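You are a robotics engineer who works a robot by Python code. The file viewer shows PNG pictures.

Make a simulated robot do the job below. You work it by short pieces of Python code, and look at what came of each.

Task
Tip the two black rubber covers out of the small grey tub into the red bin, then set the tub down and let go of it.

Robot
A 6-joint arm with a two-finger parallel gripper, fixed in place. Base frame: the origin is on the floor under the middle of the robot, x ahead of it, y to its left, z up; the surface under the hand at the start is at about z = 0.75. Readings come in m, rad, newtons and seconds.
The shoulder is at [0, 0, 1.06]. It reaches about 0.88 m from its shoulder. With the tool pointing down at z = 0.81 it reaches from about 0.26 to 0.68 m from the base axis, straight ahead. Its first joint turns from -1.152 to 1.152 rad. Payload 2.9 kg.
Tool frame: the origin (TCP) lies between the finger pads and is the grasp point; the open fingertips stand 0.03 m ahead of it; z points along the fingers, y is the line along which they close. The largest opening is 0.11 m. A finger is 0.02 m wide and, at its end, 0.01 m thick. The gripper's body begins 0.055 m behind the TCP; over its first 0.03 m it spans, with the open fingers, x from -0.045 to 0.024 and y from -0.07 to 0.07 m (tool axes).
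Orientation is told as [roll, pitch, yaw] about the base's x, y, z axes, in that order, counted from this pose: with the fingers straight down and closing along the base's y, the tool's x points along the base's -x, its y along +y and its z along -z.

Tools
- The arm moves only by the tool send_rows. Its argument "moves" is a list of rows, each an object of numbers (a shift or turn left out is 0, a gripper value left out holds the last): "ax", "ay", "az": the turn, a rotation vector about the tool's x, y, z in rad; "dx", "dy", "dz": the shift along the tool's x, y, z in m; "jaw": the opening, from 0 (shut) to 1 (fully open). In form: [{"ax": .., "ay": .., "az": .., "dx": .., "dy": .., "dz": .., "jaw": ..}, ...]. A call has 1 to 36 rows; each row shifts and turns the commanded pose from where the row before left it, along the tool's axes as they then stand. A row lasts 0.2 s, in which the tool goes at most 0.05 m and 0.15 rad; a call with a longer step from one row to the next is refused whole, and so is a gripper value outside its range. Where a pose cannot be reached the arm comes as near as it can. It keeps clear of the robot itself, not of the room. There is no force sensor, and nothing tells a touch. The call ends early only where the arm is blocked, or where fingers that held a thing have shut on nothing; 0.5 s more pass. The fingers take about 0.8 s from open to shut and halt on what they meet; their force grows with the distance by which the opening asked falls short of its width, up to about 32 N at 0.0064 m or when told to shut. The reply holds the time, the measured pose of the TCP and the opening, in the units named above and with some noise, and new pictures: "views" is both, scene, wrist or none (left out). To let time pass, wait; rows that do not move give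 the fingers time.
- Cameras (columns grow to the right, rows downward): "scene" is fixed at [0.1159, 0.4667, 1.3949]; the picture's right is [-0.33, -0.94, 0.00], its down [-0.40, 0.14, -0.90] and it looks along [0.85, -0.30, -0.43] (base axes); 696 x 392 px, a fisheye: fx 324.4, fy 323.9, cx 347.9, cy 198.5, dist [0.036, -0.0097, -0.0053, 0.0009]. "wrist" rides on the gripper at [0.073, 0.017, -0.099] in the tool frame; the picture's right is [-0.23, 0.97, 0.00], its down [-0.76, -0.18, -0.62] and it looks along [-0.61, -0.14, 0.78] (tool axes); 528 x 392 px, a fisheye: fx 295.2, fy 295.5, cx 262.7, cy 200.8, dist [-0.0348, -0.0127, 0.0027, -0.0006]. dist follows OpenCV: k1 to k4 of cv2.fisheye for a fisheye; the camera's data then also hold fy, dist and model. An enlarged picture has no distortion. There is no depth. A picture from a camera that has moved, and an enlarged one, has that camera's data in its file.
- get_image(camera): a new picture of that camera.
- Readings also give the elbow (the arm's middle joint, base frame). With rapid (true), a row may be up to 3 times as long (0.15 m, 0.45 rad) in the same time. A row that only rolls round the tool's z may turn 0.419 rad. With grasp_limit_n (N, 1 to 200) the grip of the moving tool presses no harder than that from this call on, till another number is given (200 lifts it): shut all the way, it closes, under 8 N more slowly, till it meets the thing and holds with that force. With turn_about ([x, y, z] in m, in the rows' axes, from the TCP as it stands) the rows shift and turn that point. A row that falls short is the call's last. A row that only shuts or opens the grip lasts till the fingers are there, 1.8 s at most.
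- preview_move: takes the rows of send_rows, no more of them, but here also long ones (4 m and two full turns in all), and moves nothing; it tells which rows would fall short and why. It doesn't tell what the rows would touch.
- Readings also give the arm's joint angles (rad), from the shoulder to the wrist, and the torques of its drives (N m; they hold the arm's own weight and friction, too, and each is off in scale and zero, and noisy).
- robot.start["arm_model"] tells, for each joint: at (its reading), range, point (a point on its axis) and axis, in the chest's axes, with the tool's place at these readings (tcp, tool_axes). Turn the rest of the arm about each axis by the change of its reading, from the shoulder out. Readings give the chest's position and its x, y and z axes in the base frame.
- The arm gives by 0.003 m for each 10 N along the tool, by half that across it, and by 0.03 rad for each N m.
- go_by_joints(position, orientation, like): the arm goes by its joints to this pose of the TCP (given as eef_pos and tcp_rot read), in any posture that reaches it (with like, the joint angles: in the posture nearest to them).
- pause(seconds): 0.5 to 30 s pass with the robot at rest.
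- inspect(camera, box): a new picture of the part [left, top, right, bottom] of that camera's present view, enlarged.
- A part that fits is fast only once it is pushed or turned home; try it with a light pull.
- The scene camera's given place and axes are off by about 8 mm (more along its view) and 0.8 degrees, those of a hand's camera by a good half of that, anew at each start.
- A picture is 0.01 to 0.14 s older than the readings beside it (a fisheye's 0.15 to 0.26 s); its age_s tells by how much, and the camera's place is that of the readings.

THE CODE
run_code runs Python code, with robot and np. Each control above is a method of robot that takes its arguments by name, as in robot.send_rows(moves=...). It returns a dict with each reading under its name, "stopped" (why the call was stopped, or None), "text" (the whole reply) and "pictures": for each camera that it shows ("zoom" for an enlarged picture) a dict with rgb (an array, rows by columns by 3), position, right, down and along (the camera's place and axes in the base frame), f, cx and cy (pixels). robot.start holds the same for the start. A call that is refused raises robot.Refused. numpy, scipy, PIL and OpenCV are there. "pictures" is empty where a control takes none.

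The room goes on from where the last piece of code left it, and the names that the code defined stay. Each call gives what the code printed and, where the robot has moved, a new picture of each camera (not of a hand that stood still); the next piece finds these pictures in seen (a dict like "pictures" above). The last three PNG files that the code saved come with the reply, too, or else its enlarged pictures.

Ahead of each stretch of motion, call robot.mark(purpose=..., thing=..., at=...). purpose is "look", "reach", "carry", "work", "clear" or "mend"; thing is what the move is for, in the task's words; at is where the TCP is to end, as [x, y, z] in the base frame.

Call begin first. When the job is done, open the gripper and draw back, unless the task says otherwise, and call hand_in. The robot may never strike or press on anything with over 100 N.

Request:
begin()

```text
The code runs in /workdir/runs/start0.
time: 0.0
eef_pos: [0.4233, 0.3056, 1.0765]
tcp_rot: [0.0, 0.001, 0.001]
width: 0.1098
joint angles: [-0.625, 0.555, 0.0, 1.363, 0.0, 1.223, 0.625]
joint torques: [-0.84, -11.8, 1.62, -5.59, -0.04, -0.09, 0.18]
elbow: [0.1747, 0.1261, 1.3576]
chest position: [-0.0005, -0.0003, 1.0601]
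chest axes: [[1.0, 0.0, 0.0], [0.0, 1.0, 0.0], [0.0, 0.0, 1.0]]
at 0 s; pictures: scene, wrist
```

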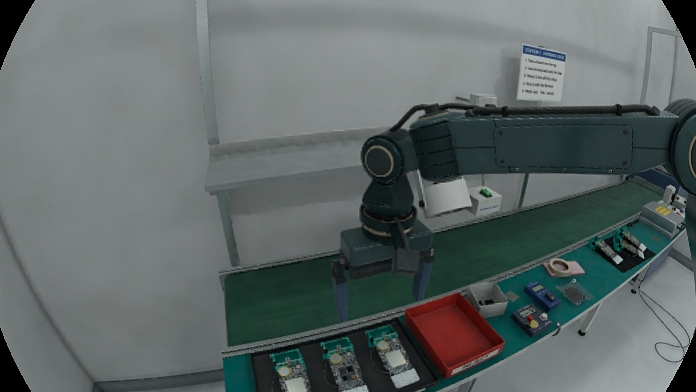

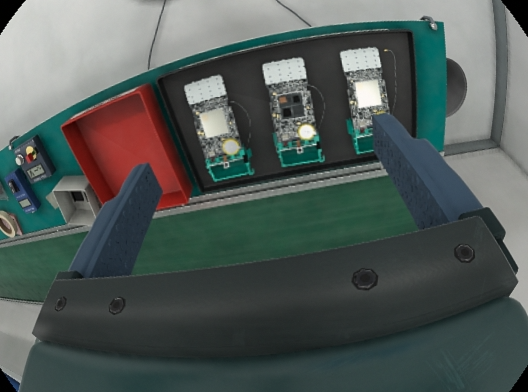

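```python
print(robot.start.keys())
print(robot.start['arm_model'])
for k,v in robot.start['pictures'].items():
    print(k,{a:b for a,b in v.items() if a!='rgb'})
z1=robot.inspect(camera='scene',box=[390,260,570,385])
z2=robot.inspect(camera='scene',box=[455,270,525,325])
z3=robot.inspect(camera='wrist',box=[20,150,130,240])
for z in (z1,z2,z3):
    print(z['text'])
    print({a:b for a,b in z['pictures']['zoom'].items() if a!='rgb'}, z['pictures']['zoom']['rgb'].shape)
```

```text
dict_keys(['stopped', 'text', 'time', 'eef_pos', 'tcp_rot', 'width', 'joint angles', 'joint torques', 'elbow', 'chest position', 'chest axes', 'pictures', 'arm_model'])
{'at': [-0.62396, 0.55484, 0.0, 1.36275, 0.0, 1.224, 0.62396], 'range': [[-1.11701, 1.11701], [-1.46608, 2.05949], [0.0, 0.0], [0.03491, 2.56563], [-1.46608, 1.46608], [-2.00713, 2.00713], [-3.00197, 3.00197]], 'point': [[0.0, 0.0, -0.119], [0.0, 0.0, 0.0], [0.0471, 0.0339, 0.0936], [0.177, 0.1275, 0.2968], [0.3776, 0.2718, 0.2385], [0.4238, 0.3051, 0.2179], [0.4238, 0.3051, 0.1519]], 'axis': [[0.0, 0.0, -1.0], [-0.5843, 0.8115, 0.0], [0.0, 0.0, 0.0], [-0.5843, 0.8115, 0.0], [-0.2758, -0.1985, -0.9405], [-0.5843, 0.8115, 0.0], [0.0001, 0.0001, -1.0]], 'slides': [False, False, False, False, False, False, False], 'tcp': [0.4238, 0.3051, 0.0169], 'tool_axes': [[-1.0, 0.0, -0.0001], [0.0, 1.0, 0.0001], [0.0001, 0.0001, -1.0]]}
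scene {'position': array([0.1159, 0.4667, 1.3949]), 'right': array([-0.3283, -0.9446,  0.    ]), 'down': array([-0.4021,  0.1398, -0.9048]), 'along': array([ 0.8547, -0.2971, -0.4257]), 'f': 324.4, 'cx': 347.9, 'cy': 198.5, 'fy': 323.9, 'dist': array([ 0.036 , -0.0097, -0.0053,  0.0009]), 'model': 'fisheye', 'age_s': 0.239}
wrist {'position': array([0.3507, 0.321 , 1.1764]), 'right': array([ 2.284e-01,  9.736e-01, -7.000e-04]), 'down': array([ 0.7611, -0.1781,  0.6238]), 'along': array([ 0.6072, -0.1429, -0.7816]), 'f': 295.2, 'cx': 262.7, 'cy': 200.8, 'fy': 295.5, 'dist': array([-0.0348, -0.0127,  0.0027, -0.0006]), 'model': 'fisheye', 'age_s': 0.25}
2.72 times; it has an f, cx and cy of its own
{'position': array([0.1159, 0.4667, 1.3949]), 'right': array([-0.3283, -0.9446,  0.    ]), 'down': array([-0.4021,  0.1398, -0.9048]), 'along': array([ 0.8547, -0.2971, -0.4257]), 'f': 882.6, 'cx': -116.5, 'cy': -78.8, 'age_s': 0.239} (696, 696, 3)
7.47 times; it has an f, cx and cy of its own
{'position': array([0.1159, 0.4667, 1.3949]), 'right': array([-0.3283, -0.9446,  0.    ]), 'down': array([-0.4021,  0.1398, -0.9048]), 'along': array([ 0.8547, -0.2971, -0.4257]), 'f': 2422.8, 'cx': -840.1, 'cy': -482.3, 'age_s': 0.239} (696, 696, 3)
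2.67 times; it has an f, cx and cy of its own
{'position': array([0.3507, 0.321 , 1.1764]), 'right': array([ 2.284e-01,  9.736e-01, -7.000e-04]), 'down': array([ 0.7611, -0.1781,  0.6238]), 'along': array([ 0.6072, -0.1429, -0.7816]), 'f': 789.2, 'cx': 911.8, 'cy': 286.0, 'age_s': 0.25} (528, 528, 3)
at 0 s; pictures: 002_zoom.png, 003_zoom.png, 004_zoom.png
```

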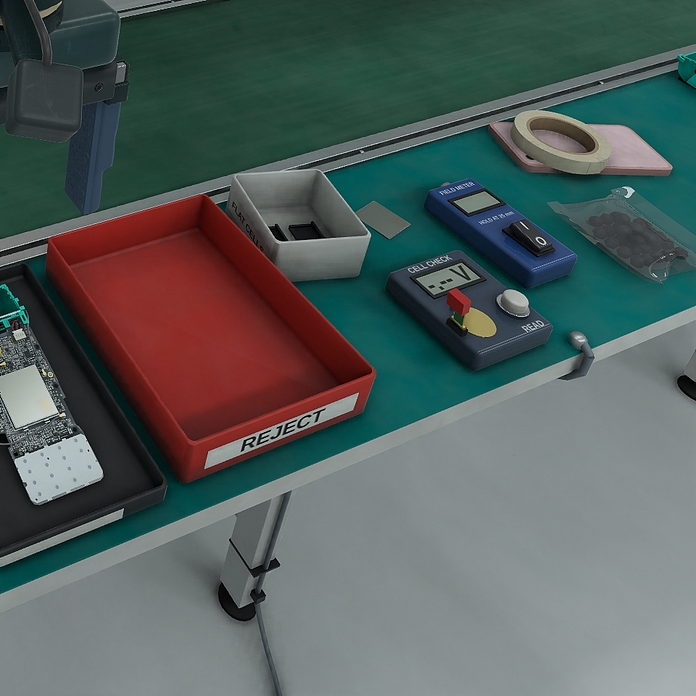

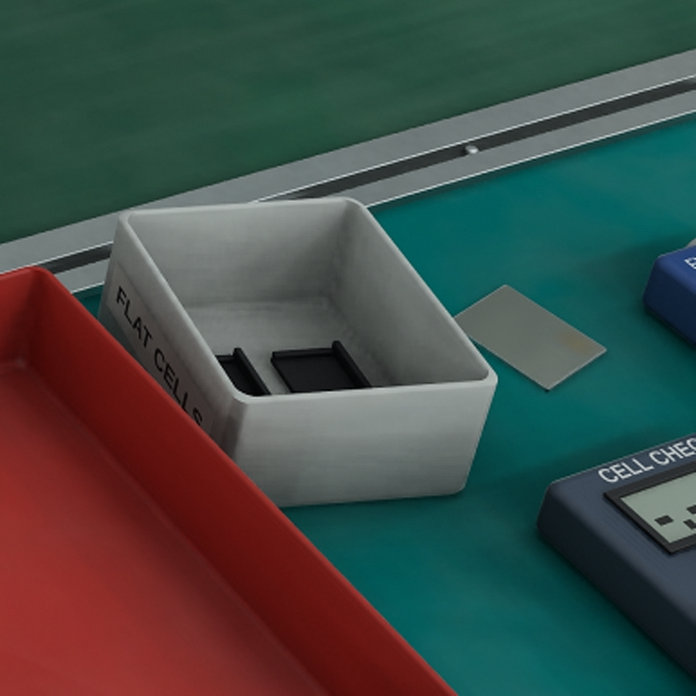

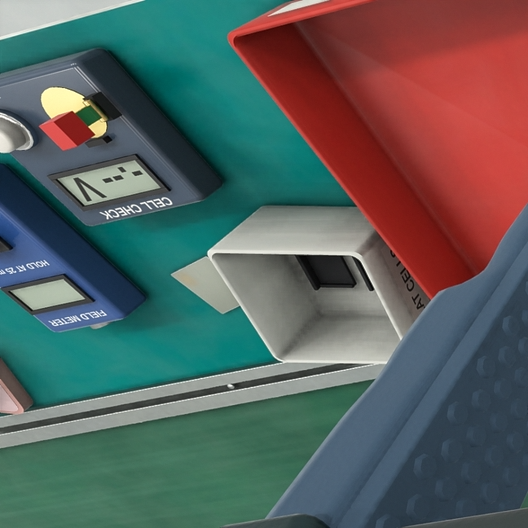

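```python
import cv2
from PIL import Image
from scipy.spatial.transform import Rotation as Rot
np.set_printoptions(precision=4,suppress=True)
def ray(p,u,v):
    if 'dist' in p:
        K=np.array([[p['f'],0,p['cx']],[0,p['fy'],p['cy']],[0,0,1]])
        x,y=cv2.fisheye.undistortPoints(np.array([[[u,v]]],float),K,np.array(p['dist']))[0,0]
    else:
        x,y=(u-p['cx'])/p['f'],(v-p['cy'])/p['f']
    d=p['right']*x+p['down']*y+p['along']
    return np.array(p['position']),d/np.linalg.norm(d)
def onz(p,u,v,z):
    o,d=ray(p,u,v); return o+d*(z-o[2])/d[2]
def tri(*rs):
    A=np.zeros((3,3));b=np.zeros(3)
    for o,d in rs:
        M=np.eye(3)-np.outer(d,d);A+=M;b+=M@o
    x=np.linalg.solve(A,b)
    return x,[round(float(np.linalg.norm(np.cross(x-o,d))),4) for o,d in rs]
def proj(p,X):
    d=np.array(X)-p['position'];c=np.array([d@p['right'],d@p['down'],d@p['along']])
    if 'dist' in p:
        K=np.array([[p['f'],0,p['cx']],[0,p['fy'],p['cy']],[0,0,1]])
        return cv2.fisheye.distortPoints(np.array([[c[:2]/c[2]]]),K,np.array(p['dist']))[0,0]
    return np.array([p['cx']+p['f']*c[0]/c[2],p['cy']+p['f']*c[1]/c[2]])
Z1,Z2,Z3=[z['pictures']['zoom'] for z in (z1,z2,z3)]
for n,a,b in [('B',(357,199),(279,361)),('C',(497,380),(207,253)),('D',(243,398),(361,254)),('Cb',(463,492),(262,207)),('card1',(548,389),(171,275)),('card2',(506,285),(223,314))]:
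    print(n,*tri(ray(Z2,*a),ray(Z3,*b)))
print('bin near right',*tri(ray(Z1,375,373),ray(Z3,229,36)))
print('screw',*tri(ray(Z2,471,151),ray(Z3,231,386)))
print('card3',*tri(ray(Z2,606,349),ray(Z3,171,275)))
for n,a in dict(A=(120,211),B=(357,199),C=(497,380),D=(243,398)).items():
    print(n,onz(Z2,*a,0.80))
print(onz(Z2,463,492,0.75))
for n,a in dict(A=(48,238),B=(205,194),C=(375,373),D=(189,445)).items():
    print(n,onz(Z1,*a,0.795))
print(onz(Z1,186,483,0.75),onz(Z1,364,413,0.75))
z4=robot.inspect(camera='wrist',box=[40,70,210,240]);Z4=z4['pictures']['zoom']
z5=robot.inspect(camera='scene',box=[320,170,460,330]);Z5=z5['pictures']['zoom']
z6=robot.inspect(camera='scene',box=[400,80,696,376]);Z6=z6['pictures']['zoom']
```

```text
B [ 0.5842 -0.1197  0.8412] [0.0029, 0.0029]
C [ 0.5069 -0.1002  0.8407] [0.0022, 0.0022]
D [ 0.5249 -0.0196  0.8428] [0.0025, 0.0025]
Cb [ 0.5067 -0.0999  0.7953] [0.0016, 0.0016]
card1 [ 0.5114 -0.1281  0.8342] [0.0055, 0.0055]
card2 [ 0.5713 -0.1838  0.7959] [0.0027, 0.0027]
bin near right [ 0.4105 -0.0079  0.8317] [0.0013, 0.0013]
screw [ 0.6262 -0.2233  0.7995] [0.0032, 0.0032]
card3 [ 0.5375 -0.1921  0.7951] [0.0027, 0.0027]
A [ 0.6456 -0.082   0.8   ]
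B [ 0.6227 -0.167   0.8   ]
C [ 0.5379 -0.1448  0.8   ]
D [ 0.5589 -0.0605  0.8   ]
[ 0.5377 -0.145   0.75  ]
A [0.6348 0.1286 0.795 ]
B [ 0.6354 -0.0419  0.795 ]
C [ 0.4304 -0.0405  0.795 ]
D [0.429  0.1295 0.795 ]
[0.429  0.1243 0.75  ] [ 0.4293 -0.042   0.75  ]
at 0 s; pictures: 005_zoom.png, 006_zoom.png, 007_zoom.png
```

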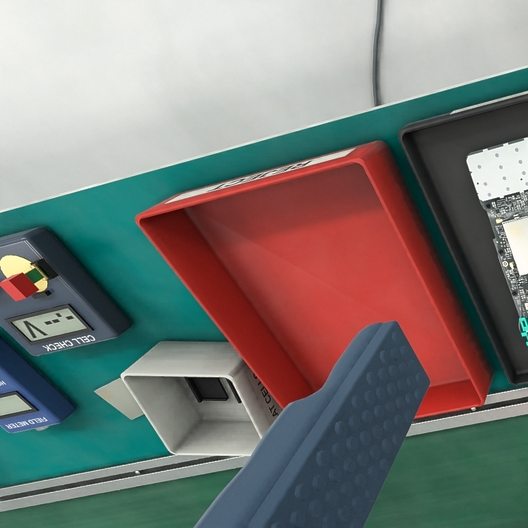

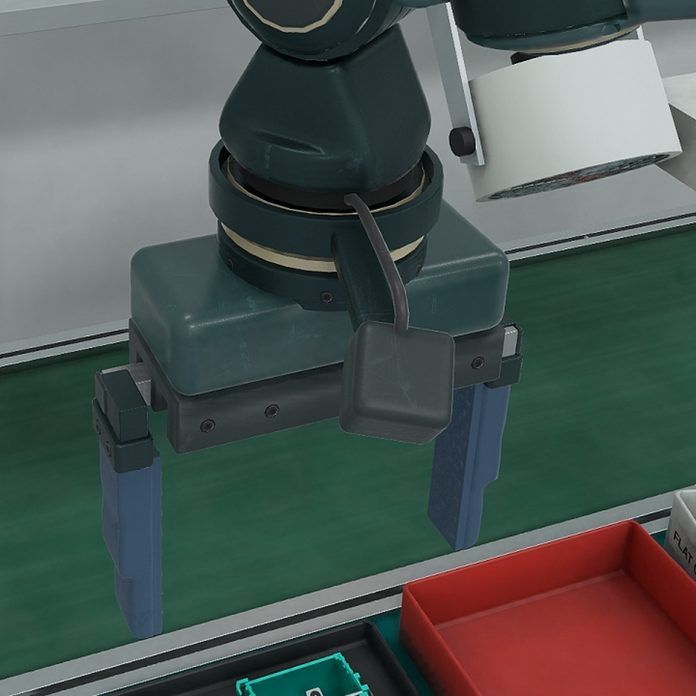

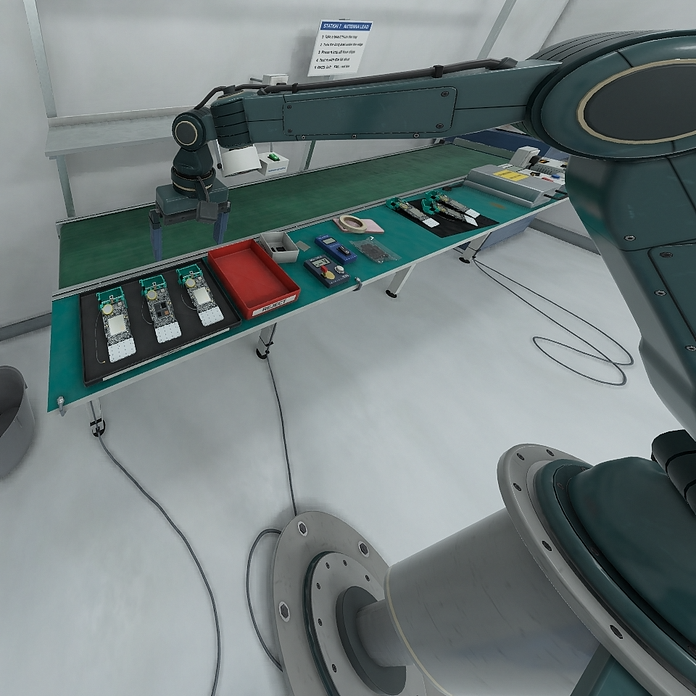

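```python
for n,a in dict(B=(279,361),C=(207,253),D=(361,254)).items():
    print(n,onz(Z3,*a,0.80))
print('Cb',onz(Z3,262,207,0.75))
print('bin',onz(Z4,136,217,0.795),onz(Z4,360,153,0.795))
tcp=np.array(robot.start['eef_pos'])
for sy in (1,-1):
    for x in (-.01,.01):
        for y in (.055,.065):
            X=tcp+[x,sy*y,-.03]
            print(sy,x,y,proj(Z5,X),proj(Z4,X),proj(robot.start['pictures']['wrist'],X))
z7=robot.inspect(camera='wrist',box=[300,0,480,180]);Z7=z7['pictures']['zoom']
z8=robot.inspect(camera='scene',box=[215,300,380,392]);Z8=z8['pictures']['zoom']
z9=robot.inspect(camera='wrist',box=[150,30,330,210]);Z9=z9['pictures']['zoom']
```

```text
B [ 0.6096 -0.1695  0.8   ]
C [ 0.5239 -0.1477  0.8   ]
D [ 0.5453 -0.0595  0.8   ]
Cb [ 0.5241 -0.1475  0.75  ]
bin [ 0.4157 -0.0406  0.795 ] [0.413 0.129 0.795]
1 -0.01 0.055 [168.8339 659.632 ] [858.592 226.423] [370.1566 118.6384]
1 -0.01 0.065 [140.4387 667.5699] [903.1553 216.851 ] [388.3481 116.078 ]
1 0.01 0.055 [149.6456 615.9957] [857.6725 300.5473] [371.8321 152.8992]
1 0.01 0.065 [122.2063 623.3416] [898.4841 292.5117] [388.9386 150.0661]
-1 -0.01 0.055 [457.3202 578.9843] [424.5847 319.6461] [161.2741 161.7118]
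-1 -0.01 0.065 [481.5555 572.2093] [389.6092 327.1587] [145.853  165.8917]
-1 0.01 0.055 [429.2351 541.1452] [456.3404 379.5674] [175.2033 190.8614]
-1 0.01 0.065 [452.7907 534.839 ] [423.6898 385.9961] [160.2403 194.1512]
at 0 s; pictures: 008_zoom.png, 009_zoom.png, 010_zoom.png
```

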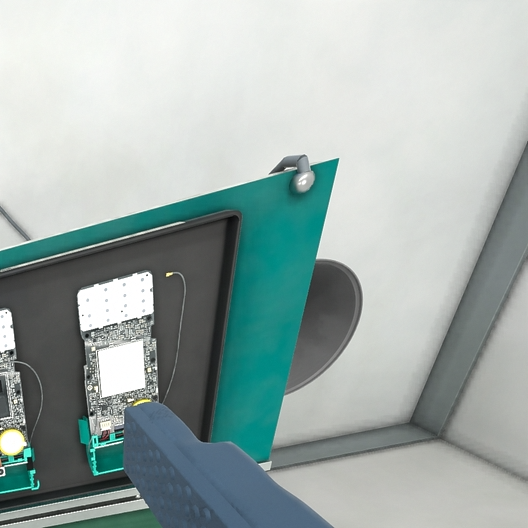

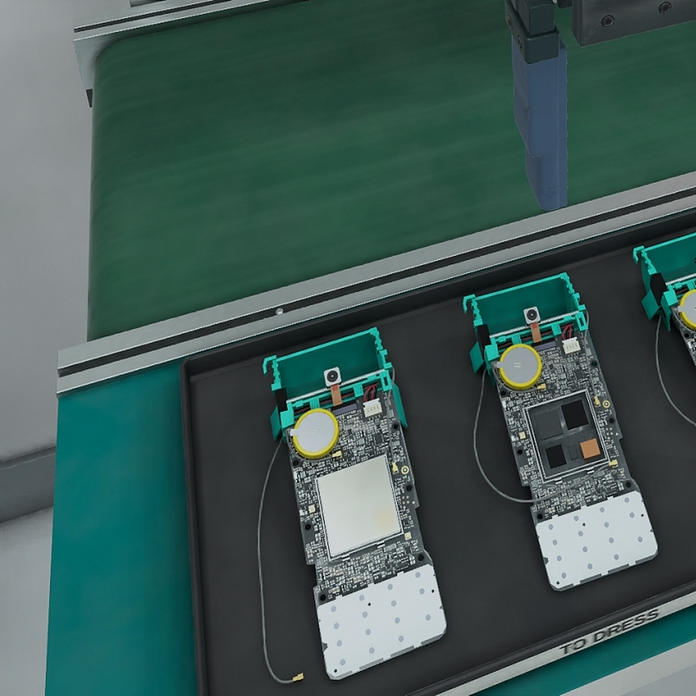

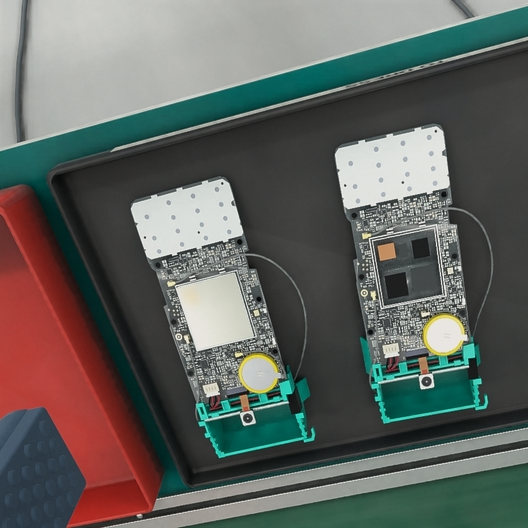

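```python
from scipy.optimize import least_squares
M={'B':(Z2,(357,199),Z3,(279,361)),'C':(Z2,(497,380),Z3,(207,253)),'D':(Z2,(243,398),Z3,(361,254)),'Cb':(Z2,(463,492),Z3,(262,207)),
'card2':(Z2,(506,285),Z3,(223,314)),'card3':(Z2,(606,349),Z3,(171,275)),'screw':(Z2,(471,151),Z3,(231,386)),'binC':(Z1,(375,373),Z3,(229,36)),
'binD':(Z1,(189,445),Z4,(360,153)),'orange':(Z8,(590,448),Z9,(386,252)),'cam2':(Z8,(532,315),Z9,(427,382)),'coin2':(Z8,(520,365),Z9,(445,335)),
'plug':(Z8,(298,678),Z7,(169,274)),'shield':(Z8,(358,506),Z7,(122,369)),'dot':(Z8,(584,524),Z9,(403,182)),'edge':(Z8,(58,394),Z7,(270,461))}
for n,(a,pa,b,pb) in M.items(): print(n,*tri(ray(a,*pa),ray(b,*pb)))
def adj(p,e):
    q=dict(p);R=Rot.from_rotvec(e[3:]).as_matrix()
    q['position']=p['position']+e[:3]
    for k in('right','down','along'):q[k]=R@p[k]
    return q
fs=[(tcp+[-.01,.06,-.03],Z5,(148,639)),(tcp+[-.01,-.06,-.03],Z5,(464,551))]
fw=[(tcp+[-.01,-.06,-.03],Z4,(381,322)),(tcp+[.01,-.055,-.03],Z4,(431,381)),(tcp+[-.01,.06,-.03],Z7,(141,403))]
def res(e,ret=False):
    es,ew=e[:6],e[6:12];r=[];P={}
    for n,(a,pa,b,pb) in M.items():
        A,B=adj(a,es),adj(b,ew)
        X,_=tri(ray(A,*pa),ray(B,*pb));P[n]=X
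        r+=list((proj(A,X)-pa)/a['f']/.0015)+list((proj(B,X)-pb)/b['f']/.002)
    for n in('Cb','card2','card3','edge'): r.append((P[n][2]-e[12])/.003)
    for X,p,uv in fs: r+=list((proj(adj(p,es),X)-uv)/3)
    for X,p,uv in fw: r+=list((proj(adj(p,ew),X)-uv)/8)
    r+=list(es[:3]/.006)+list(es[3:]/.01)+list(ew[:3]/.003)+list(ew[3:]/.006)+[(e[12]-.75)/.01]
    return P if ret else np.array(r)
s=least_squares(res,np.r_[np.zeros(12),.75]);print(s.x,s.cost)
P=res(s.x,True)
for n in P:print(n,P[n])
E0=s.x.copy()
am=robot.start['arm_model'];CH=np.array([0,0,1.06])
def fk(q,pts=False):
    R=np.eye(3);t=np.zeros(3);out=[]
    for i in range(7):
        a=np.array(am['axis'][i]);p=np.array(am['point'][i])
        out.append(R@p+t+CH)
        if not a.any():continue
        Ri=Rot.from_rotvec(a/np.linalg.norm(a)*(q[i]-am['at'][i])).as_matrix()
        t=R@(p-Ri@p)+t;R=R@Ri
    if pts:return out
    return R@np.array(am['tcp'])+t+CH,R@np.array(am['tool_axes']).T
IDX=[0,1,3,4,5,6];RG=np.array(am['range'])[IDX]
def ik(p,R,q0):
    def f(x):
        q=np.zeros(7);q[IDX]=x;pp,RR=fk(q)
        return np.r_[pp-p,.2*Rot.from_matrix(RR@R.T).as_rotvec()]
    s=least_squares(f,np.clip(np.array(q0)[IDX],RG[:,0]+1e-4,RG[:,1]-1e-4),bounds=(RG[:,0],RG[:,1]))
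    q=np.zeros(7);q[IDX]=s.x
    return q,float(np.linalg.norm(s.fun))
R0=np.diag([-1.,1,-1])
def ori(yaw,beta):
    # beta>0: fingers swing away from the camera side (camera goes under)
    return (Rot.from_euler('z',yaw,degrees=True)*Rot.from_euler('y',-beta,degrees=True)).as_matrix()@R0
c=(P['B']+P['D'])/2
for al in(0,30,35,40,45,50,55):
    print(al,ori(-104,-al)[:,2],*ik(np.r_[c[:2],.78],ori(-104,-al),[.3,1.2,1,0,.8,1.5]))
```

```text
B [ 0.5842 -0.1197  0.8412] [0.0029, 0.0029]
C [ 0.5069 -0.1002  0.8407] [0.0022, 0.0022]
D [ 0.5249 -0.0196  0.8428] [0.0025, 0.0025]
Cb [ 0.5067 -0.0999  0.7953] [0.0016, 0.0016]
card2 [ 0.5713 -0.1838  0.7959] [0.0027, 0.0027]
card3 [ 0.5375 -0.1921  0.7951] [0.0027, 0.0027]
screw [ 0.6262 -0.2233  0.7995] [0.0032, 0.0032]
binC [ 0.4105 -0.0079  0.8317] [0.0013, 0.0013]
binD [0.4058 0.153  0.8397] [0.0014, 0.0014]
orange [0.4891 0.32   0.7894] [0.0038, 0.0038]
cam2 [0.5655 0.3289 0.8042] [0.0037, 0.0037]
coin2 [0.5405 0.3438 0.7993] [0.0038, 0.0038]
plug [0.4429 0.4834 0.7684] [0.0034, 0.0034]
shield [0.5028 0.4438 0.7835] [0.0033, 0.0033]
dot [0.4574 0.3352 0.7821] [0.0035, 0.0035]
edge [0.6408 0.5995 0.7593] [0.0028, 0.0028]
[-0.0049 -0.0005 -0.0051  0.0039  0.0003 -0.0029  0.0039  0.0021 -0.0044
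  0.0017  0.0027  0.002   0.7544] 6.074711479425197
B [ 0.6092 -0.1584  0.8001]
C [ 0.5234 -0.133   0.8035]
D [ 0.5481 -0.0547  0.7973]
Cb [ 0.5239 -0.1341  0.7534]
card2 [ 0.593  -0.2236  0.7542]
card3 [ 0.5553 -0.2296  0.7558]
screw [ 0.652  -0.266   0.7579]
binC [ 0.4187 -0.0311  0.7976]
binD [0.4135 0.1403 0.8066]
orange [0.4942 0.3203 0.7708]
cam2 [0.5685 0.3299 0.7924]
coin2 [0.544  0.3449 0.7863]
plug [0.4442 0.4866 0.7569]
shield [0.5045 0.4463 0.7731]
dot [0.4616 0.3359 0.7637]
edge [0.6397 0.601  0.7546]
Traceback (most recent call last):
  File "code4", line 54, in <module>
    print(al,ori(-104,-al)[:,2],*ik(np.r_[c[:2],.78],ori(-104,-al),[.3,1.2,1,0,.8,1.5]))
                                 ~~^^^^^^^^^^^^^^^^^^^^^^^^^^^^^^^^^^^^^^^^^^^^^^^^^^^^
  File "code4", line 45, in ik
    s=least_squares(f,np.clip(np.array(q0)[IDX],RG[:,0]+1e-4,RG[:,1]-1e-4),bounds=(RG[:,0],RG[:,1]))
                              ~~~~~~~~~~~~^^^^^
IndexError: index 6 is out of bounds for axis 0 with size 6
at 0 s; pictures: none, as the robot has not moved
```

```python
c=np.array([.578,-.11])
print('grasp A')
for al in(0,30,35,40,45,50,55,60):
    q,e=ik(np.r_[c[:2],.785],ori(-104,-al),[.3,1.2,0,1,0,.8,1.5]);print(al,ori(-104,-al)[:,2],q,round(e,4))
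print('pour')
for yaw in (4,-20,-40,-60,-104):
  q=[0,1,0,1,0,.8,-np.radians(yaw)]
  for be in(0,20,40,60,70,80,90,100):
    q,e=ik([.54,.04,.90],ori(yaw,be),q);print(yaw,be,q,round(e,4))
```

```text
grasp A
0 [ 0.  0. -1.] [0.1881 1.1428 0.     1.2109 0.     0.788  1.627 ] 0.0
30 [ 0.121   0.4851 -0.866 ] [ 0.4274  1.2535  0.      1.0958 -0.7355  0.7485  1.9122] 0.0
35 [ 0.1388  0.5565 -0.8192] [ 0.4609  1.2972  0.      1.0415 -0.862   0.7409  1.9752] 0.0
40 [ 0.1555  0.6237 -0.766 ] [ 0.4918  1.3493  0.      0.9722 -0.9917  0.731   2.0481] 0.0
45 [ 0.1711  0.6861 -0.7071] [ 0.5195  1.4118  0.      0.8825 -1.1264  0.7172  2.1347] 0.0
50 [ 0.1853  0.7433 -0.6428] [ 0.5438  1.4891  0.      0.7599 -1.2697  0.6976  2.2435] 0.0
55 [ 0.1982  0.7948 -0.5736] [ 0.5645  1.6018  0.      0.5539 -1.4407  0.6696  2.4097] 0.0
60 [ 0.2095  0.8403 -0.5   ] [ 0.5796  1.6151  0.      0.5753 -1.4661  0.6037  2.39  ] 0.0064
pour
4 0 [-0.074   0.8239  0.      1.4779  0.      0.8399  0.0041] 0.0
4 20 [-0.0748  0.7065  0.      1.786   0.0018  0.3002  0.0041] 0.0
4 40 [-0.0759  0.6854  0.      2.0244  0.0041 -0.2662  0.0057] 0.0
4 60 [-0.0777  0.7763  0.      2.1696  0.0105 -0.8513  0.0118] 0.0
4 70 [-0.0803  0.8588  0.      2.1977  0.0236 -1.1363  0.0249] 0.0
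4 80 [ 0.0025  0.9752  0.      2.1893 -0.4529 -1.4028 -0.46  ] 0.0005
4 90 [-0.0717  1.0603  0.      2.1554 -0.0268 -1.6448 -0.0268] 0.0
4 100 [-0.0738  1.1623  0.      2.0881 -0.0145 -1.854  -0.0147] 0.0
-20 0 [-0.0739  0.8239  0.      1.4779  0.      0.8399  0.423 ] 0.0
-20 20 [-0.155   0.7216  0.      1.7559  0.1769  0.3507  0.4169] 0.0
-20 40 [-0.2505  0.7175  0.      1.9641  0.3748 -0.1358  0.5355] 0.0
-20 60 [-0.3623  0.8384  0.      2.078   0.7284 -0.5558  0.8468] 0.0
-20 70 [-0.4175  0.9537  0.      2.0874  1.0113 -0.6933  1.1137] 0.0
-20 80 [-0.4557  1.0986  0.      2.0583  1.3448 -0.755   1.4257] 0.0
-20 90 [-0.4655  1.1615  0.      1.9974  1.4661 -0.7369  1.5122] 0.0198
-20 100 [-0.465   1.1735  0.      1.9353  1.4661 -0.7145  1.4794] 0.0513
-40 0 [-0.0739  0.8239  0.      1.4779  0.      0.8399  0.772 ] 0.0
-40 20 [-0.2078  0.7545  0.      1.689   0.3049  0.4583  0.7372] 0.0
-40 40 [-0.3461  0.7804  0.      1.8328  0.5932  0.1075  0.8494] 0.0
-40 60 [-0.4702  0.9103  0.      1.8912  0.938  -0.1534  1.071 ] 0.0
-40 70 [-0.5165  1.0097  0.      1.8814  1.1328 -0.2347  1.2043] 0.0
-40 80 [-0.5464  1.1244  0.      1.8426  1.3333 -0.2845  1.3332] 0.0
-40 90 [-0.5531  1.2075  0.      1.7888  1.4661 -0.3068  1.4003] 0.0113
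-40 100 [-0.5433  1.2128  0.      1.7574  1.4661 -0.3192  1.3747] 0.0452
-60 0 [-0.0739  0.8239  0.      1.4779  0.      0.8399  1.1211] 0.0
-60 20 [-0.2413  0.8015  0.      1.5916  0.4112  0.6062  1.0279] 0.0
-60 40 [-0.3932  0.8671  0.      1.6417  0.7626  0.396   1.0481] 0.0
-60 60 [-0.5085  1.0106  0.      1.6209  1.0982  0.235   1.1134] 0.0
-60 70 [-0.5467  1.1054  0.      1.5802  1.2642  0.171   1.1453] 0.0
-60 80 [-0.57    1.2111  0.      1.5169  1.4288  0.1119  1.1692] 0.0
-60 90 [-0.5676  1.2356  0.      1.5408  1.4661  0.0385  1.21  ] 0.0243
-60 100 [-0.5583  1.236   0.      1.5699  1.4661 -0.0219  1.2276] 0.0567
-104 0 [-0.0739  0.8239  0.      1.478   0.      0.8399  1.889 ] 0.0
-104 20 [-0.2476  0.9295  0.      1.3198  0.5763  0.9846  1.5929] 0.0
-104 40 [-0.3828  1.2067  0.      0.9066  1.4325  1.0175  0.9198] 0.0
-104 60 [-0.4465  1.2165  0.      1.059   1.4661  0.801   1.0148] 0.0385
-104 70 [-0.4683  1.2183  0.      1.1428  1.4661  0.7041  1.0626] 0.0606
-104 80 [-0.4845  1.2213  0.      1.2202  1.4661  0.6148  1.0969] 0.0839
-104 90 [-0.4961  1.2249  0.      1.2901  1.4661  0.5318  1.1165] 0.1084
-104 100 [-0.504   1.2286  0.      1.3521  1.4661  0.4535  1.12  ] 0.1337
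at 0 s; pictures: none, as the robot has not moved
```

```python
z10=robot.inspect(camera='scene',box=[390,80,540,240]);Z10=z10['pictures']['zoom']
z11=robot.inspect(camera='scene',box=[190,60,560,330]);Z11=z11['pictures']['zoom']
z12=robot.inspect(camera='scene',box=[405,160,505,230]);Z12=z12['pictures']['zoom']
```

```text
at 0 s; pictures: 011_zoom.png, 012_zoom.png, 013_zoom.png
```

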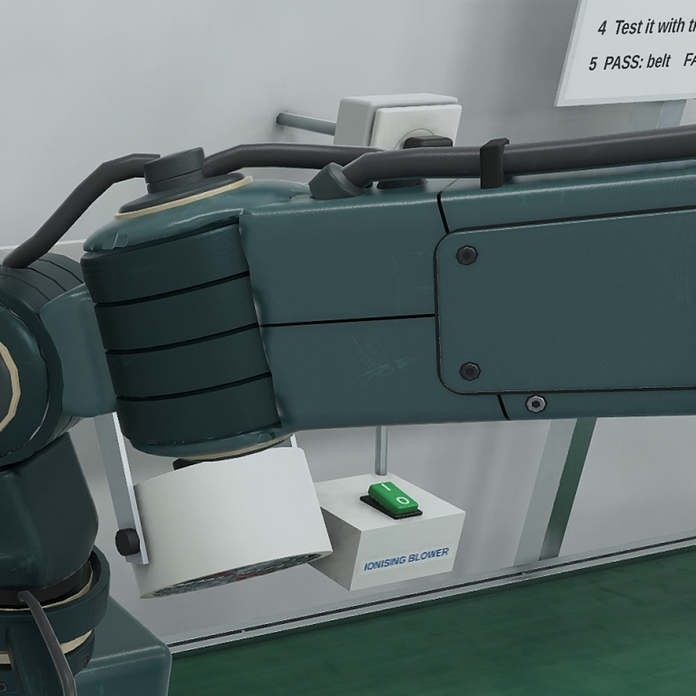

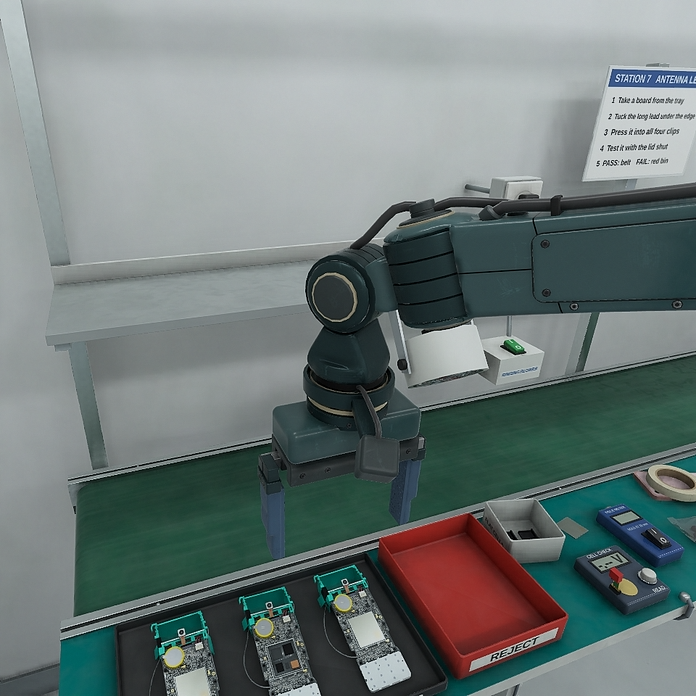

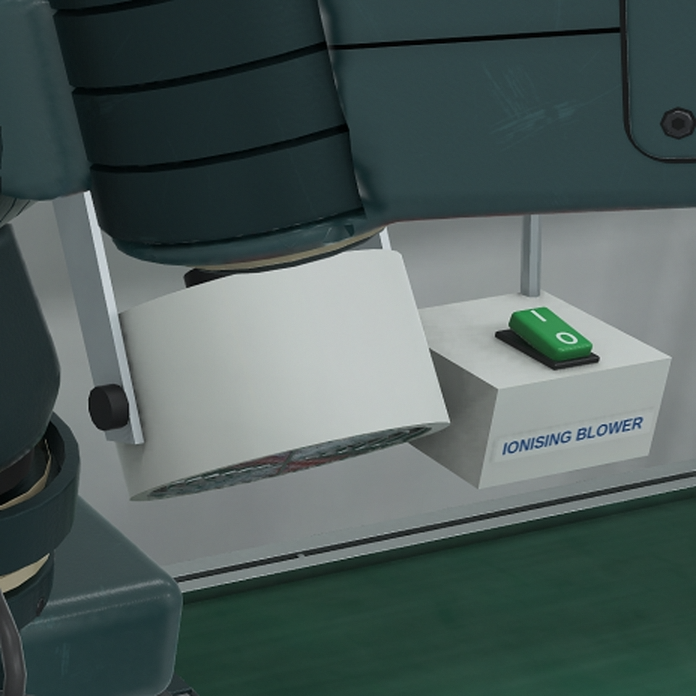

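```python
def onp(p,u,v,i,val):
    o,d=ray(p,u,v); return o+d*(val-o[i])/d[i]
S=lambda p:adj(p,E0[:6])
print('post foot',onz(S(Z11),99,468,.755),onz(S(Z11),572,372,.755),'far rail end',onz(S(Z11),68,480,.755))
print('shelf left end',[onp(S(Z11),*uv,1,.6) for uv in((46,337),(52,284))])
for x in(.7,.75,.8,.85,.9):
    print(x,'fan',onp(S(Z12),130,497,0,x),onp(S(Z12),450,425,0,x),'box',onp(S(Z12),498,388,0,x),onp(S(Z12),670,357,0,x))
print('cellcheck top',[onz(S(Z1),*uv,.78) for uv in((388,274),(461,249),(553,323),(476,355))],onz(S(Z1),475,372,.753))
print('meter top',[onz(S(Z1),*uv,.778) for uv in((428,190),(472,176),(578,254),(530,272))],onz(S(Z1),527,289,.753))
# hand outline
for n,uv,x in [('dark bottom L',(178,453),-.024),('dark bottom R',(500,377),-.024),('green bottom L',(185,396),-.027),('green bottom R',(503,322),-.027),('green top L',(185,322),-.027),('green top R',(507,256),-.027),('cam BL',(341,430),-.085),('cam BR',(435,443),-.09),('cam TL',(362,322),-.095),('cam TR',(453,333),-.095)]:
    print(n,onp(S(Z5),*uv,0,tcp[0]+x)-tcp)
print('green far top L',onp(S(Z5),133,252,1,tcp[1]+.06)-tcp)
for h in(0,.04,.08,.12):
  for al in (40,45,50):
    q,e=ik(np.r_[c[:2]-.008*np.array([.24,.97]),.785+h],ori(-104,-al),[.3,1.2,0,1,0,.8,1.5]);print(h,al,q,round(e,4))
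```

```text
post foot [1.0095 0.5449 0.755 ] [ 1.0162 -0.6788  0.755 ] far rail end [0.9907 0.6022 0.755 ]
shelf left end [array([1.0984, 0.6   , 1.0111]), array([1.3733, 0.6   , 1.035 ])]
0.7 fan [0.7    0.0588 1.0086] [ 0.7    -0.0919  1.0144] box [ 0.7    -0.1132  1.0279] [ 0.7    -0.2028  1.0279]
0.75 fan [0.75   0.0242 0.9763] [ 0.75   -0.1393  0.9826] box [ 0.75   -0.1623  0.9972] [ 0.75   -0.2596  0.9972]
0.8 fan [ 0.8    -0.0104  0.9439] [ 0.8    -0.1866  0.9507] box [ 0.8    -0.2115  0.9665] [ 0.8    -0.3164  0.9665]
0.85 fan [ 0.85   -0.045   0.9116] [ 0.85   -0.234   0.9189] box [ 0.85   -0.2607  0.9357] [ 0.85   -0.3731  0.9358]
0.9 fan [ 0.9    -0.0796  0.8792] [ 0.9    -0.2814  0.887 ] box [ 0.9    -0.3099  0.905 ] [ 0.9    -0.4299  0.9051]
cellcheck top [array([ 0.4996, -0.135 ,  0.78  ]), array([ 0.4997, -0.2204,  0.78  ]), array([ 0.4151, -0.2207,  0.78  ]), array([ 0.4138, -0.1341,  0.78  ])] [ 0.4157 -0.1457  0.753 ]
meter top [array([ 0.5685, -0.2596,  0.778 ]), array([ 0.569 , -0.3182,  0.778 ]), array([ 0.4615, -0.3162,  0.778 ]), array([ 0.461 , -0.2561,  0.778 ])] [ 0.4622 -0.2646  0.753 ]
dark bottom L [-0.024   0.0551  0.0582]
dark bottom R [-0.024  -0.0556  0.0583]
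green bottom L [-0.027   0.0541  0.081 ]
green bottom R [-0.027  -0.0518  0.0823]
green top L [-0.027   0.0542  0.1065]
green top R [-0.027  -0.0501  0.1066]
cam BL [-0.085   0.0347  0.1074]
cam BR [-0.09    0.0107  0.1007]
cam TL [-0.095   0.0368  0.146 ]
cam TR [-0.095   0.0124  0.1374]
green far top L [0.0016 0.06   0.1142]
0 40 [ 0.5054  1.3557  0.      0.9574 -1.0036  0.7433  2.0508] 0.0
0 45 [ 0.5331  1.4208  0.      0.8614 -1.1429  0.7303  2.1442] 0.0
0 50 [ 0.5573  1.5034  0.      0.7264 -1.2939  0.7111  2.2645] 0.0
0.04 40 [ 0.5071  1.2734  0.      1.0006 -1.0357  0.7648  2.0957] 0.0
0.04 45 [ 0.5341  1.3333  0.      0.9184 -1.1688  0.7433  2.1815] 0.0
0.04 50 [ 0.5576  1.4044  0.      0.8119 -1.3054  0.7149  2.2818] 0.0
0.08 40 [ 0.5096  1.2024  0.      1.0166 -1.0842  0.793   2.1621] 0.0
0.08 45 [ 0.5358  1.2592  0.      0.9428 -1.213   0.7627  2.2443] 0.0
0.08 50 [ 0.5585  1.3241  0.      0.8516 -1.3405  0.7254  2.3339] 0.0
0.12 40 [ 0.5126  1.1437  0.      1.0045 -1.1527  0.8255  2.2533] 0.0
0.12 45 [ 0.5379  1.1985  0.      0.9355 -1.2773  0.7855  2.3338] 0.0
0.12 50 [ 0.5596  1.2595  0.      0.8536 -1.3964  0.7386  2.4162] 0.0
at 0 s; pictures: none, as the robot has not moved
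```

```python
def cur(r):
    return np.array(r['eef_pos']),Rot.from_euler('xyz',r['tcp_rot']).as_matrix()@R0
def mkrows(p,R,poses,jaw=None):
    rows=[]
    for i,(pp,RR) in enumerate(poses):
        d=R.T@(pp-p);a=Rot.from_matrix(R.T@RR).as_rotvec()
        row=dict(zip(('dx','dy','dz','ax','ay','az'),map(float,np.r_[d,a])))
        if jaw is not None:row['jaw']=float(jaw[i] if hasattr(jaw,'__len__') else jaw)
        rows.append(row);p,R=pp,RR
    return rows
def mx(rows):
    return max(np.linalg.norm([r['dx'],r['dy'],r['dz']]) for r in rows),max(np.linalg.norm([r['ax'],r['ay'],r['az']]) for r in rows)
def ease(n,k=3):
    w=np.array([min(1,(i+.7)/k,(n-i-.3)/k) for i in range(n)]);return np.cumsum(w)/w.sum()
def bez(Ps,s):
    Ps=[np.array(p,float) for p in Ps]
    while len(Ps)>1:Ps=[a+(b-a)*s for a,b in zip(Ps,Ps[1:])]
    return Ps[0]
last=robot.start
p0,Rc=cur(last)
u=np.array([.24,.97,0])
pre=np.r_[c,.862]-.04*u
poses=[(bez([p0,[.49,0.0,.99],pre],s),ori(-104*s,-46*s**1.6)) for s in ease(20)]
rows=mkrows(p0,Rc,poses,1);print(mx(rows))
q=last['joint angles']
for pp,RR in poses:
    q,e=ik(pp,RR,q);print(pp,q,round(e,4),fk(q,True)[5])
print(robot.preview_move(moves=rows)['text'])
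```

```text
(np.float64(0.03537787259203588), np.float64(0.12454656876409358))
[0.4251 0.2974 1.0742] [-0.6102  0.5478  0.      1.3838 -0.0013  1.2108  0.6357] 0.0 [0.4253 0.2974 1.2752]
[0.4295 0.2778 1.0685] [-0.5717  0.5344  0.      1.4257 -0.0094  1.1862  0.6639] 0.0 [0.4306 0.2778 1.2695]
[0.4364 0.2474 1.0592] [-0.5071  0.5218  0.      1.4783 -0.0305  1.1565  0.7122] 0.0 [0.4403 0.2467 1.2602]
[0.4443 0.2145 1.0487] [-0.4313  0.5188  0.      1.5198 -0.0628  1.1332  0.7695] 0.0 [0.4522 0.2123 1.2495]
[0.4522 0.1827 1.0378] [-0.3525  0.526   0.      1.546  -0.1037  1.1175  0.8306] 0.0 [0.4648 0.1776 1.2384]
[0.4602 0.1519 1.0267] [-0.2716  0.5427  0.      1.5583 -0.1531  1.1077  0.8966] 0.0 [0.4777 0.1426 1.2268]
[0.4683 0.1222 1.0154] [-0.1896  0.5679  0.      1.558  -0.2115  1.1024  0.969 ] 0.0 [0.4906 0.1071 1.2146]
[0.4764 0.0935 1.0037] [-0.1074  0.6012  0.      1.5457 -0.2798  1.1002  1.0494] 0.0 [0.5031 0.0711 1.2017]
[0.4846 0.0658 0.9918] [-0.0258  0.642   0.      1.5223 -0.3587  1.0998  1.1396] 0.0 [0.5148 0.0346 1.1881]
[0.4929 0.0392 0.9796] [ 0.0544  0.69    0.      1.488  -0.449   1.0993  1.2411] 0.0 [ 0.5253 -0.0023  1.1736]
[0.5013 0.0136 0.9672] [ 0.1325  0.7447  0.      1.4432 -0.5507  1.0969  1.3546] 0.0 [ 0.5344 -0.0392  1.1583]
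[ 0.5098 -0.011   0.9544] [ 0.2077  0.806   0.      1.3879 -0.6627  1.0906  1.4799] 0.0 [ 0.5416 -0.0761  1.1419]
[ 0.5183 -0.0345  0.9414] [ 0.2793  0.8736  0.      1.3221 -0.7823  1.0779  1.6154] 0.0 [ 0.5468 -0.1124  1.1245]
[ 0.5269 -0.057   0.9281] [ 0.3465  0.9467  0.      1.2461 -0.9051  1.0567  1.7572] 0.0 [ 0.5497 -0.1479  1.1059]
[ 0.5356 -0.0784  0.9146] [ 0.4088  1.0246  0.      1.1609 -1.0246  1.0248  1.9001] 0.0 [ 0.5504 -0.182   1.0862]
[ 0.5444 -0.0988  0.9007] [ 0.4658  1.1056  0.      1.0684 -1.1337  0.9809  2.0371] 0.0 [ 0.5487 -0.2144  1.0651]
[ 0.5532 -0.1182  0.8866] [ 0.5175  1.1882  0.      0.972  -1.2255  0.9244  2.1614] 0.0 [ 0.5447 -0.2445  1.0428]
[ 0.5612 -0.1348  0.8737] [ 0.5596  1.2625  0.      0.8851 -1.2896  0.8632  2.2581] 0.0 [ 0.5394 -0.2692  1.0215]
[ 0.5663 -0.1448  0.8654] [ 0.5841  1.3087  0.      0.8318 -1.3203  0.8201  2.3105] 0.0 [ 0.5353 -0.2835  1.0075]
[ 0.5684 -0.1488  0.862 ] [ 0.5937  1.3275  0.      0.8104 -1.3308  0.8013  2.3301] 0.0 [ 0.5334 -0.2891  1.0016]
every row is in reach
at 0 s; pictures: scene, wrist
```

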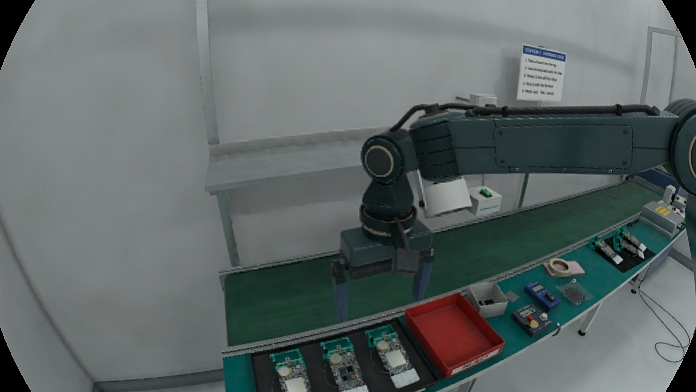

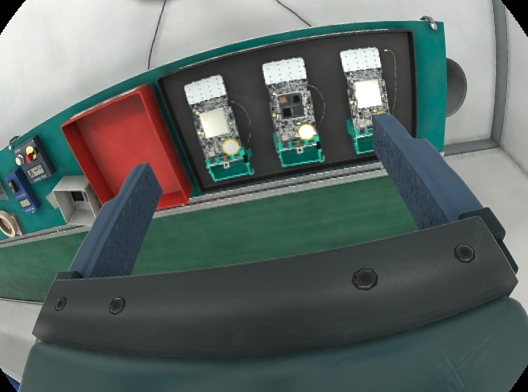

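```python
robot.mark(purpose='reach',thing='small grey tub',at=[float(c[0]),float(c[1]),.785])
last=robot.send_rows(moves=rows,views='both');print(last['text'])
cmd=poses[-1];print(cmd[0],Rot.from_matrix(cur(last)[1]@cmd[1].T).as_rotvec())
W1=robot.get_image(camera='wrist')['pictures']['wrist']
za=robot.inspect(camera='scene',box=[440,230,580,340])['pictures']['zoom']
zb=robot.inspect(camera='wrist',box=[150,30,390,260])['pictures']['zoom']
```

```text
time: 4.4
eef_pos: [0.5677, -0.1493, 0.8624]
tcp_rot: [0.003, 0.803, -1.814]
width: 0.1098
joint angles: [0.595, 1.319, 0.0, 0.826, -1.321, 0.801, 2.318]
joint torques: [-1.22, -16.15, 1.62, -3.89, -0.74, -0.77, 0.08]
elbow: [0.2991, -0.2031, 1.1245]
joints allow a turn about the tool's z of: [0.698, -5.236]
chest position: [-0.0005, -0.0003, 1.0601]
chest axes: [[1.0, 0.0, 0.0], [0.0, 1.0, 0.0], [0.0, 0.0, 1.0]]
[ 0.5684 -0.1488  0.862 ] [-0.0004 -0.0021 -0.001 ]
at 4 s; pictures: scene, wrist, 018_zoom.png, 019_zoom.png
```

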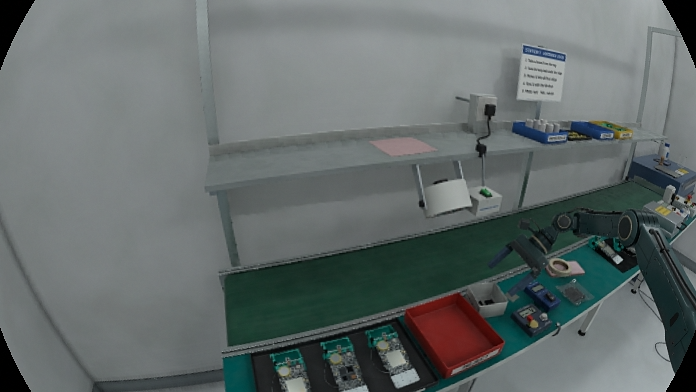

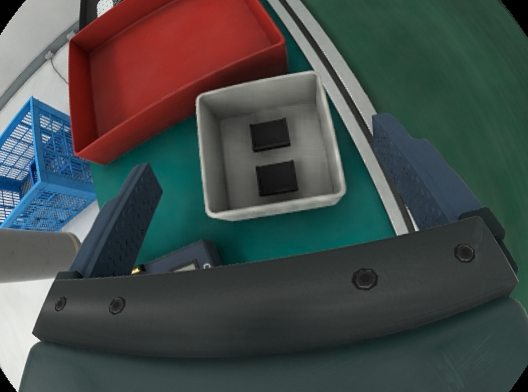

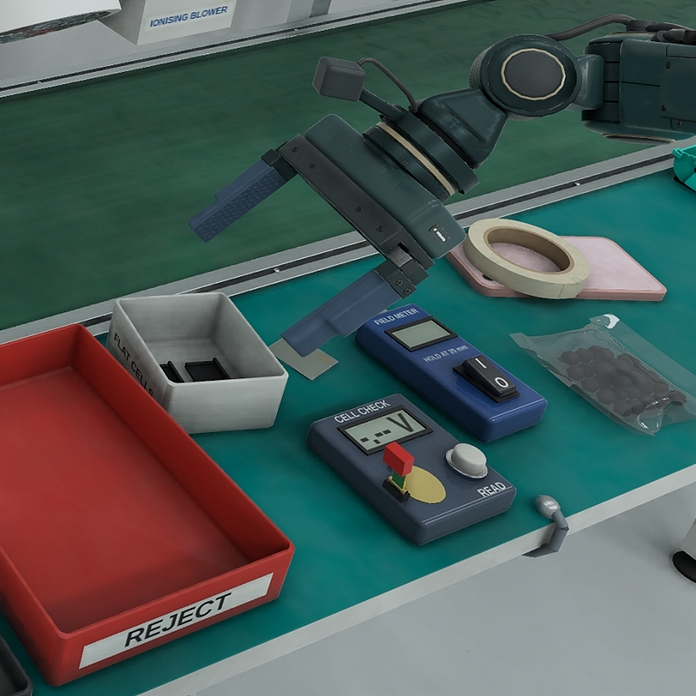

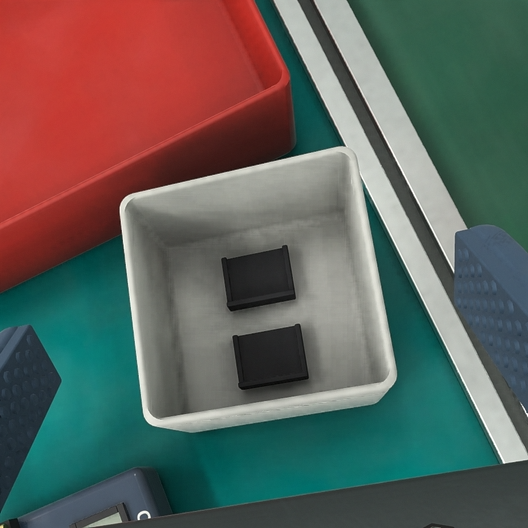

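```python
pA,RA=cur(last);pS,RS=cur(robot.start)
def adjw(p,e,R): return adj(p,np.r_[R@e[:3],R@e[3:]])
OBS={n:[('s',a,pa,None),('w',b,pb,RS)] for n,(a,pa,b,pb) in M.items()}
OBS['A']=[('s',Z2,(122,213),None)]
OBS['binB']=[('s',Z1,(205,195),None),('w',zb,(286,80),RA)]
for n,uv in dict(D=(125,200),A=(350,151),B=(392,383),C=(151,421)).items():OBS[n].append(('w',zb,uv,RA))
OBS['binC'].append(('w',W1,(74,154),RA))
fs2=[(pS+RS@[.01,.06,.03],Z5,(148,639)),(pS+RS@[.01,-.06,.03],Z5,(464,551)),(pA+RA@[0,.058,.03],za,(197,232)),(pA+RA@[0,-.06,.03],za,(292,347))]
fw2=[(pA+RA@[.01,-.06,.03],zb,(16,327)),(pA+RA@[-.01,-.055,.03],zb,(61,380)),(pA+RA@[.01,.06,.03],zb,(477,227)),(pA+RA@[-.01,.055,.03],zb,(454,303))]
def res2(e,ret=False):
    es,ew=e[:6],e[6:12];r=[];P={}
    for n,ob in OBS.items():
        cs=[(adj(p,es) if k=='s' else adjw(p,ew,R),uv) for k,p,uv,R in ob]
        X,_=tri(*[ray(p,*uv) for p,uv in cs]);P[n]=X
        for p,uv in cs:r+=list((proj(p,X)-uv)/p['f']*np.linalg.norm(X-p['position'])/.0013)
    for n in('Cb','card2','card3','edge'): r.append((P[n][2]-e[12])/.003)
    for n in 'ABCD': r.append((P[n][2]-e[13])/.001)
    for X,p,uv in fs2: r+=list((proj(adj(p,es),X)-uv)/3)
    for X,p,uv in fw2: r+=list((proj(adjw(p,ew,RA),X)-uv)/6)
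    r+=list(es[:3]/.006)+list(es[3:]/.01)+list(ew[:3]/.003)+list(ew[3:]/.006)+[(e[12]-.75)/.01]
    return P if ret else np.array(r)
s=least_squares(res2,np.r_[np.zeros(12),.75,.8]);print(s.x,s.cost);E=s.x
P=res2(E,True)
for n in P:print(n,P[n])
S=lambda p:adj(p,E[:6])
zbb=adjw(zb,E[6:12],RA)
for pic in(zb,zbb):
    K={n:onz(pic,*uv,E[13]) for n,uv in dict(D=(119,195),A=(355,144),B=(399,389),C=(145,427)).items()}
    print(K,np.mean(list(K.values()),0))
    for a,b in('DA','CB','CD','BA'):
        d=K[b]-K[a];print(a,b,np.linalg.norm(d),np.degrees(np.arctan2(d[1],d[0])))
print('bin',[onz(S(Z1),*a,P['binB'][2]) for a in((48,238),(205,194),(375,373),(189,445))])
print('cover',[onz(zbb,*a,E[12]+.006) for a in((233,336),(301,324),(308,376),(239,388))])
```

```text
[-0.0034 -0.0024 -0.0058  0.0071  0.0011 -0.0031 -0.0056 -0.0021  0.006
 -0.0081  0.0021 -0.0021  0.7495  0.7969] 15.658374176645026
B [ 0.6094 -0.1582  0.7973]
C [ 0.5263 -0.1362  0.7977]
D [ 0.5485 -0.0534  0.7963]
Cb [ 0.5261 -0.1361  0.7485]
card2 [ 0.5954 -0.2259  0.7487]
card3 [ 0.5577 -0.2321  0.7501]
screw [ 0.6547 -0.2685  0.7521]
binC [ 0.4213 -0.0326  0.793 ]
binD [0.4158 0.1382 0.8021]
orange [0.4982 0.3188 0.7641]
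cam2 [0.574  0.3283 0.7849]
coin2 [0.5488 0.3437 0.7793]
plug [0.4471 0.4868 0.7523]
shield [0.5082 0.4461 0.7677]
dot [0.4649 0.3347 0.7576]
edge [0.6438 0.6018 0.751 ]
A [ 0.6321 -0.0758  0.7963]
binB [ 0.6237 -0.0356  0.7912]
{'D': array([ 0.5463, -0.0458,  0.7969]), 'A': array([ 0.6365, -0.0714,  0.7969]), 'B': array([ 0.6116, -0.1618,  0.7969]), 'C': array([ 0.5214, -0.1365,  0.7969])} [ 0.579  -0.1039  0.7969]
D A 0.09376973243852094 -15.85433575666505
C B 0.09367040035597345 -15.674790294955823
C D 0.09402060210118517 74.64772646140217
B A 0.09372625870209732 74.58829730068061
{'D': array([ 0.5477, -0.0504,  0.7969]), 'A': array([ 0.634 , -0.0749,  0.7969]), 'B': array([ 0.6097, -0.1614,  0.7969]), 'C': array([ 0.5237, -0.137 ,  0.7969])} [ 0.5788 -0.1059  0.7969]
D A 0.08964577969317591 -15.856082965462974
C B 0.08944907698571393 -15.878705626838556
C D 0.08981744104991943 74.44682840172823
B A 0.08985193439038568 74.32127535447003
bin [array([0.6254, 0.1316, 0.7912]), array([ 0.6244, -0.0364,  0.7912]), array([ 0.4217, -0.0347,  0.7912]), array([0.4214, 0.133 , 0.7912])]
cover [array([ 0.563 , -0.1081,  0.7555]), array([ 0.5919, -0.1162,  0.7555]), array([ 0.5853, -0.1381,  0.7555]), array([ 0.5562, -0.1304,  0.7555])]
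at 4 s; pictures: none, as the robot has not moved
```

```python
c=np.array([.579,-.105]);YAW=-105.7;AL=50
u=np.array([np.cos(np.radians(74.3)),np.sin(np.radians(74.3)),0])
G=np.r_[c,.785]-.003*u
p0,Rc=cur(last)
poses=[(p0+(G-p0)*s,ori(-104+(YAW+104)*min(1,2*s),-46-(AL-46)*s)) for s in ease(7,2)]
rows=mkrows(p0,Rc,poses,1);print(mx(rows))
pv=robot.preview_move(moves=rows)['text'];print(pv)
assert 'every row' in pv
robot.mark(purpose='reach',thing='small grey tub',at=G.tolist())
last=robot.send_rows(moves=rows,views='wrist');print(last['text'])
W2=last['pictures']['wrist'];Image.fromarray(W2['rgb']).save('open.png')
print(G,Rot.from_matrix(cur(last)[1]@poses[-1][1].T).as_rotvec())
if last['stopped'] is None and np.linalg.norm(cur(last)[0]-G)<.004:
    last=robot.send_rows(moves=[{'jaw':0}],grasp_limit_n=15);print(last['text'])
zc=robot.inspect(camera='scene',box=[450,250,560,335])['pictures']['zoom']
```

```text
(np.float64(0.01637157468291226), np.float64(0.016967659710241365))
every row is in reach
time: 6.2
eef_pos: [0.5791, -0.1089, 0.7852]
tcp_rot: [-0.005, 0.87, -1.843]
width: 0.1098
joint angles: [0.541, 1.464, 0.0, 0.817, -1.225, 0.674, 2.211]
joint torques: [-1.06, -16.63, 1.48, -3.62, -0.91, -0.71, 0.09]
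elbow: [0.3157, -0.1908, 1.0694]
joints allow a turn about the tool's z of: [0.698, -5.236]
chest position: [-0.0005, -0.0003, 1.0601]
chest axes: [[1.0, 0.0, 0.0], [0.0, 1.0, 0.0], [0.0, 0.0, 1.0]]
[ 0.5782 -0.1079  0.785 ] [-0.0017  0.0038  0.0056]
time: 8.0
eef_pos: [0.5792, -0.1089, 0.7854]
tcp_rot: [-0.005, 0.87, -1.843]
width: 0.0897
joint angles: [0.541, 1.464, 0.0, 0.817, -1.225, 0.674, 2.211]
joint torques: [-0.75, -16.01, 1.68, -4.13, -1.11, -0.63, 0.14]
elbow: [0.3157, -0.1908, 1.0694]
joints allow a turn about the tool's z of: [0.698, -5.236]
chest position: [-0.0005, -0.0003, 1.0601]
chest axes: [[1.0, 0.0, 0.0], [0.0, 1.0, 0.0], [0.0, 0.0, 1.0]]
at 8 s; pictures: scene, wrist, open.png
```

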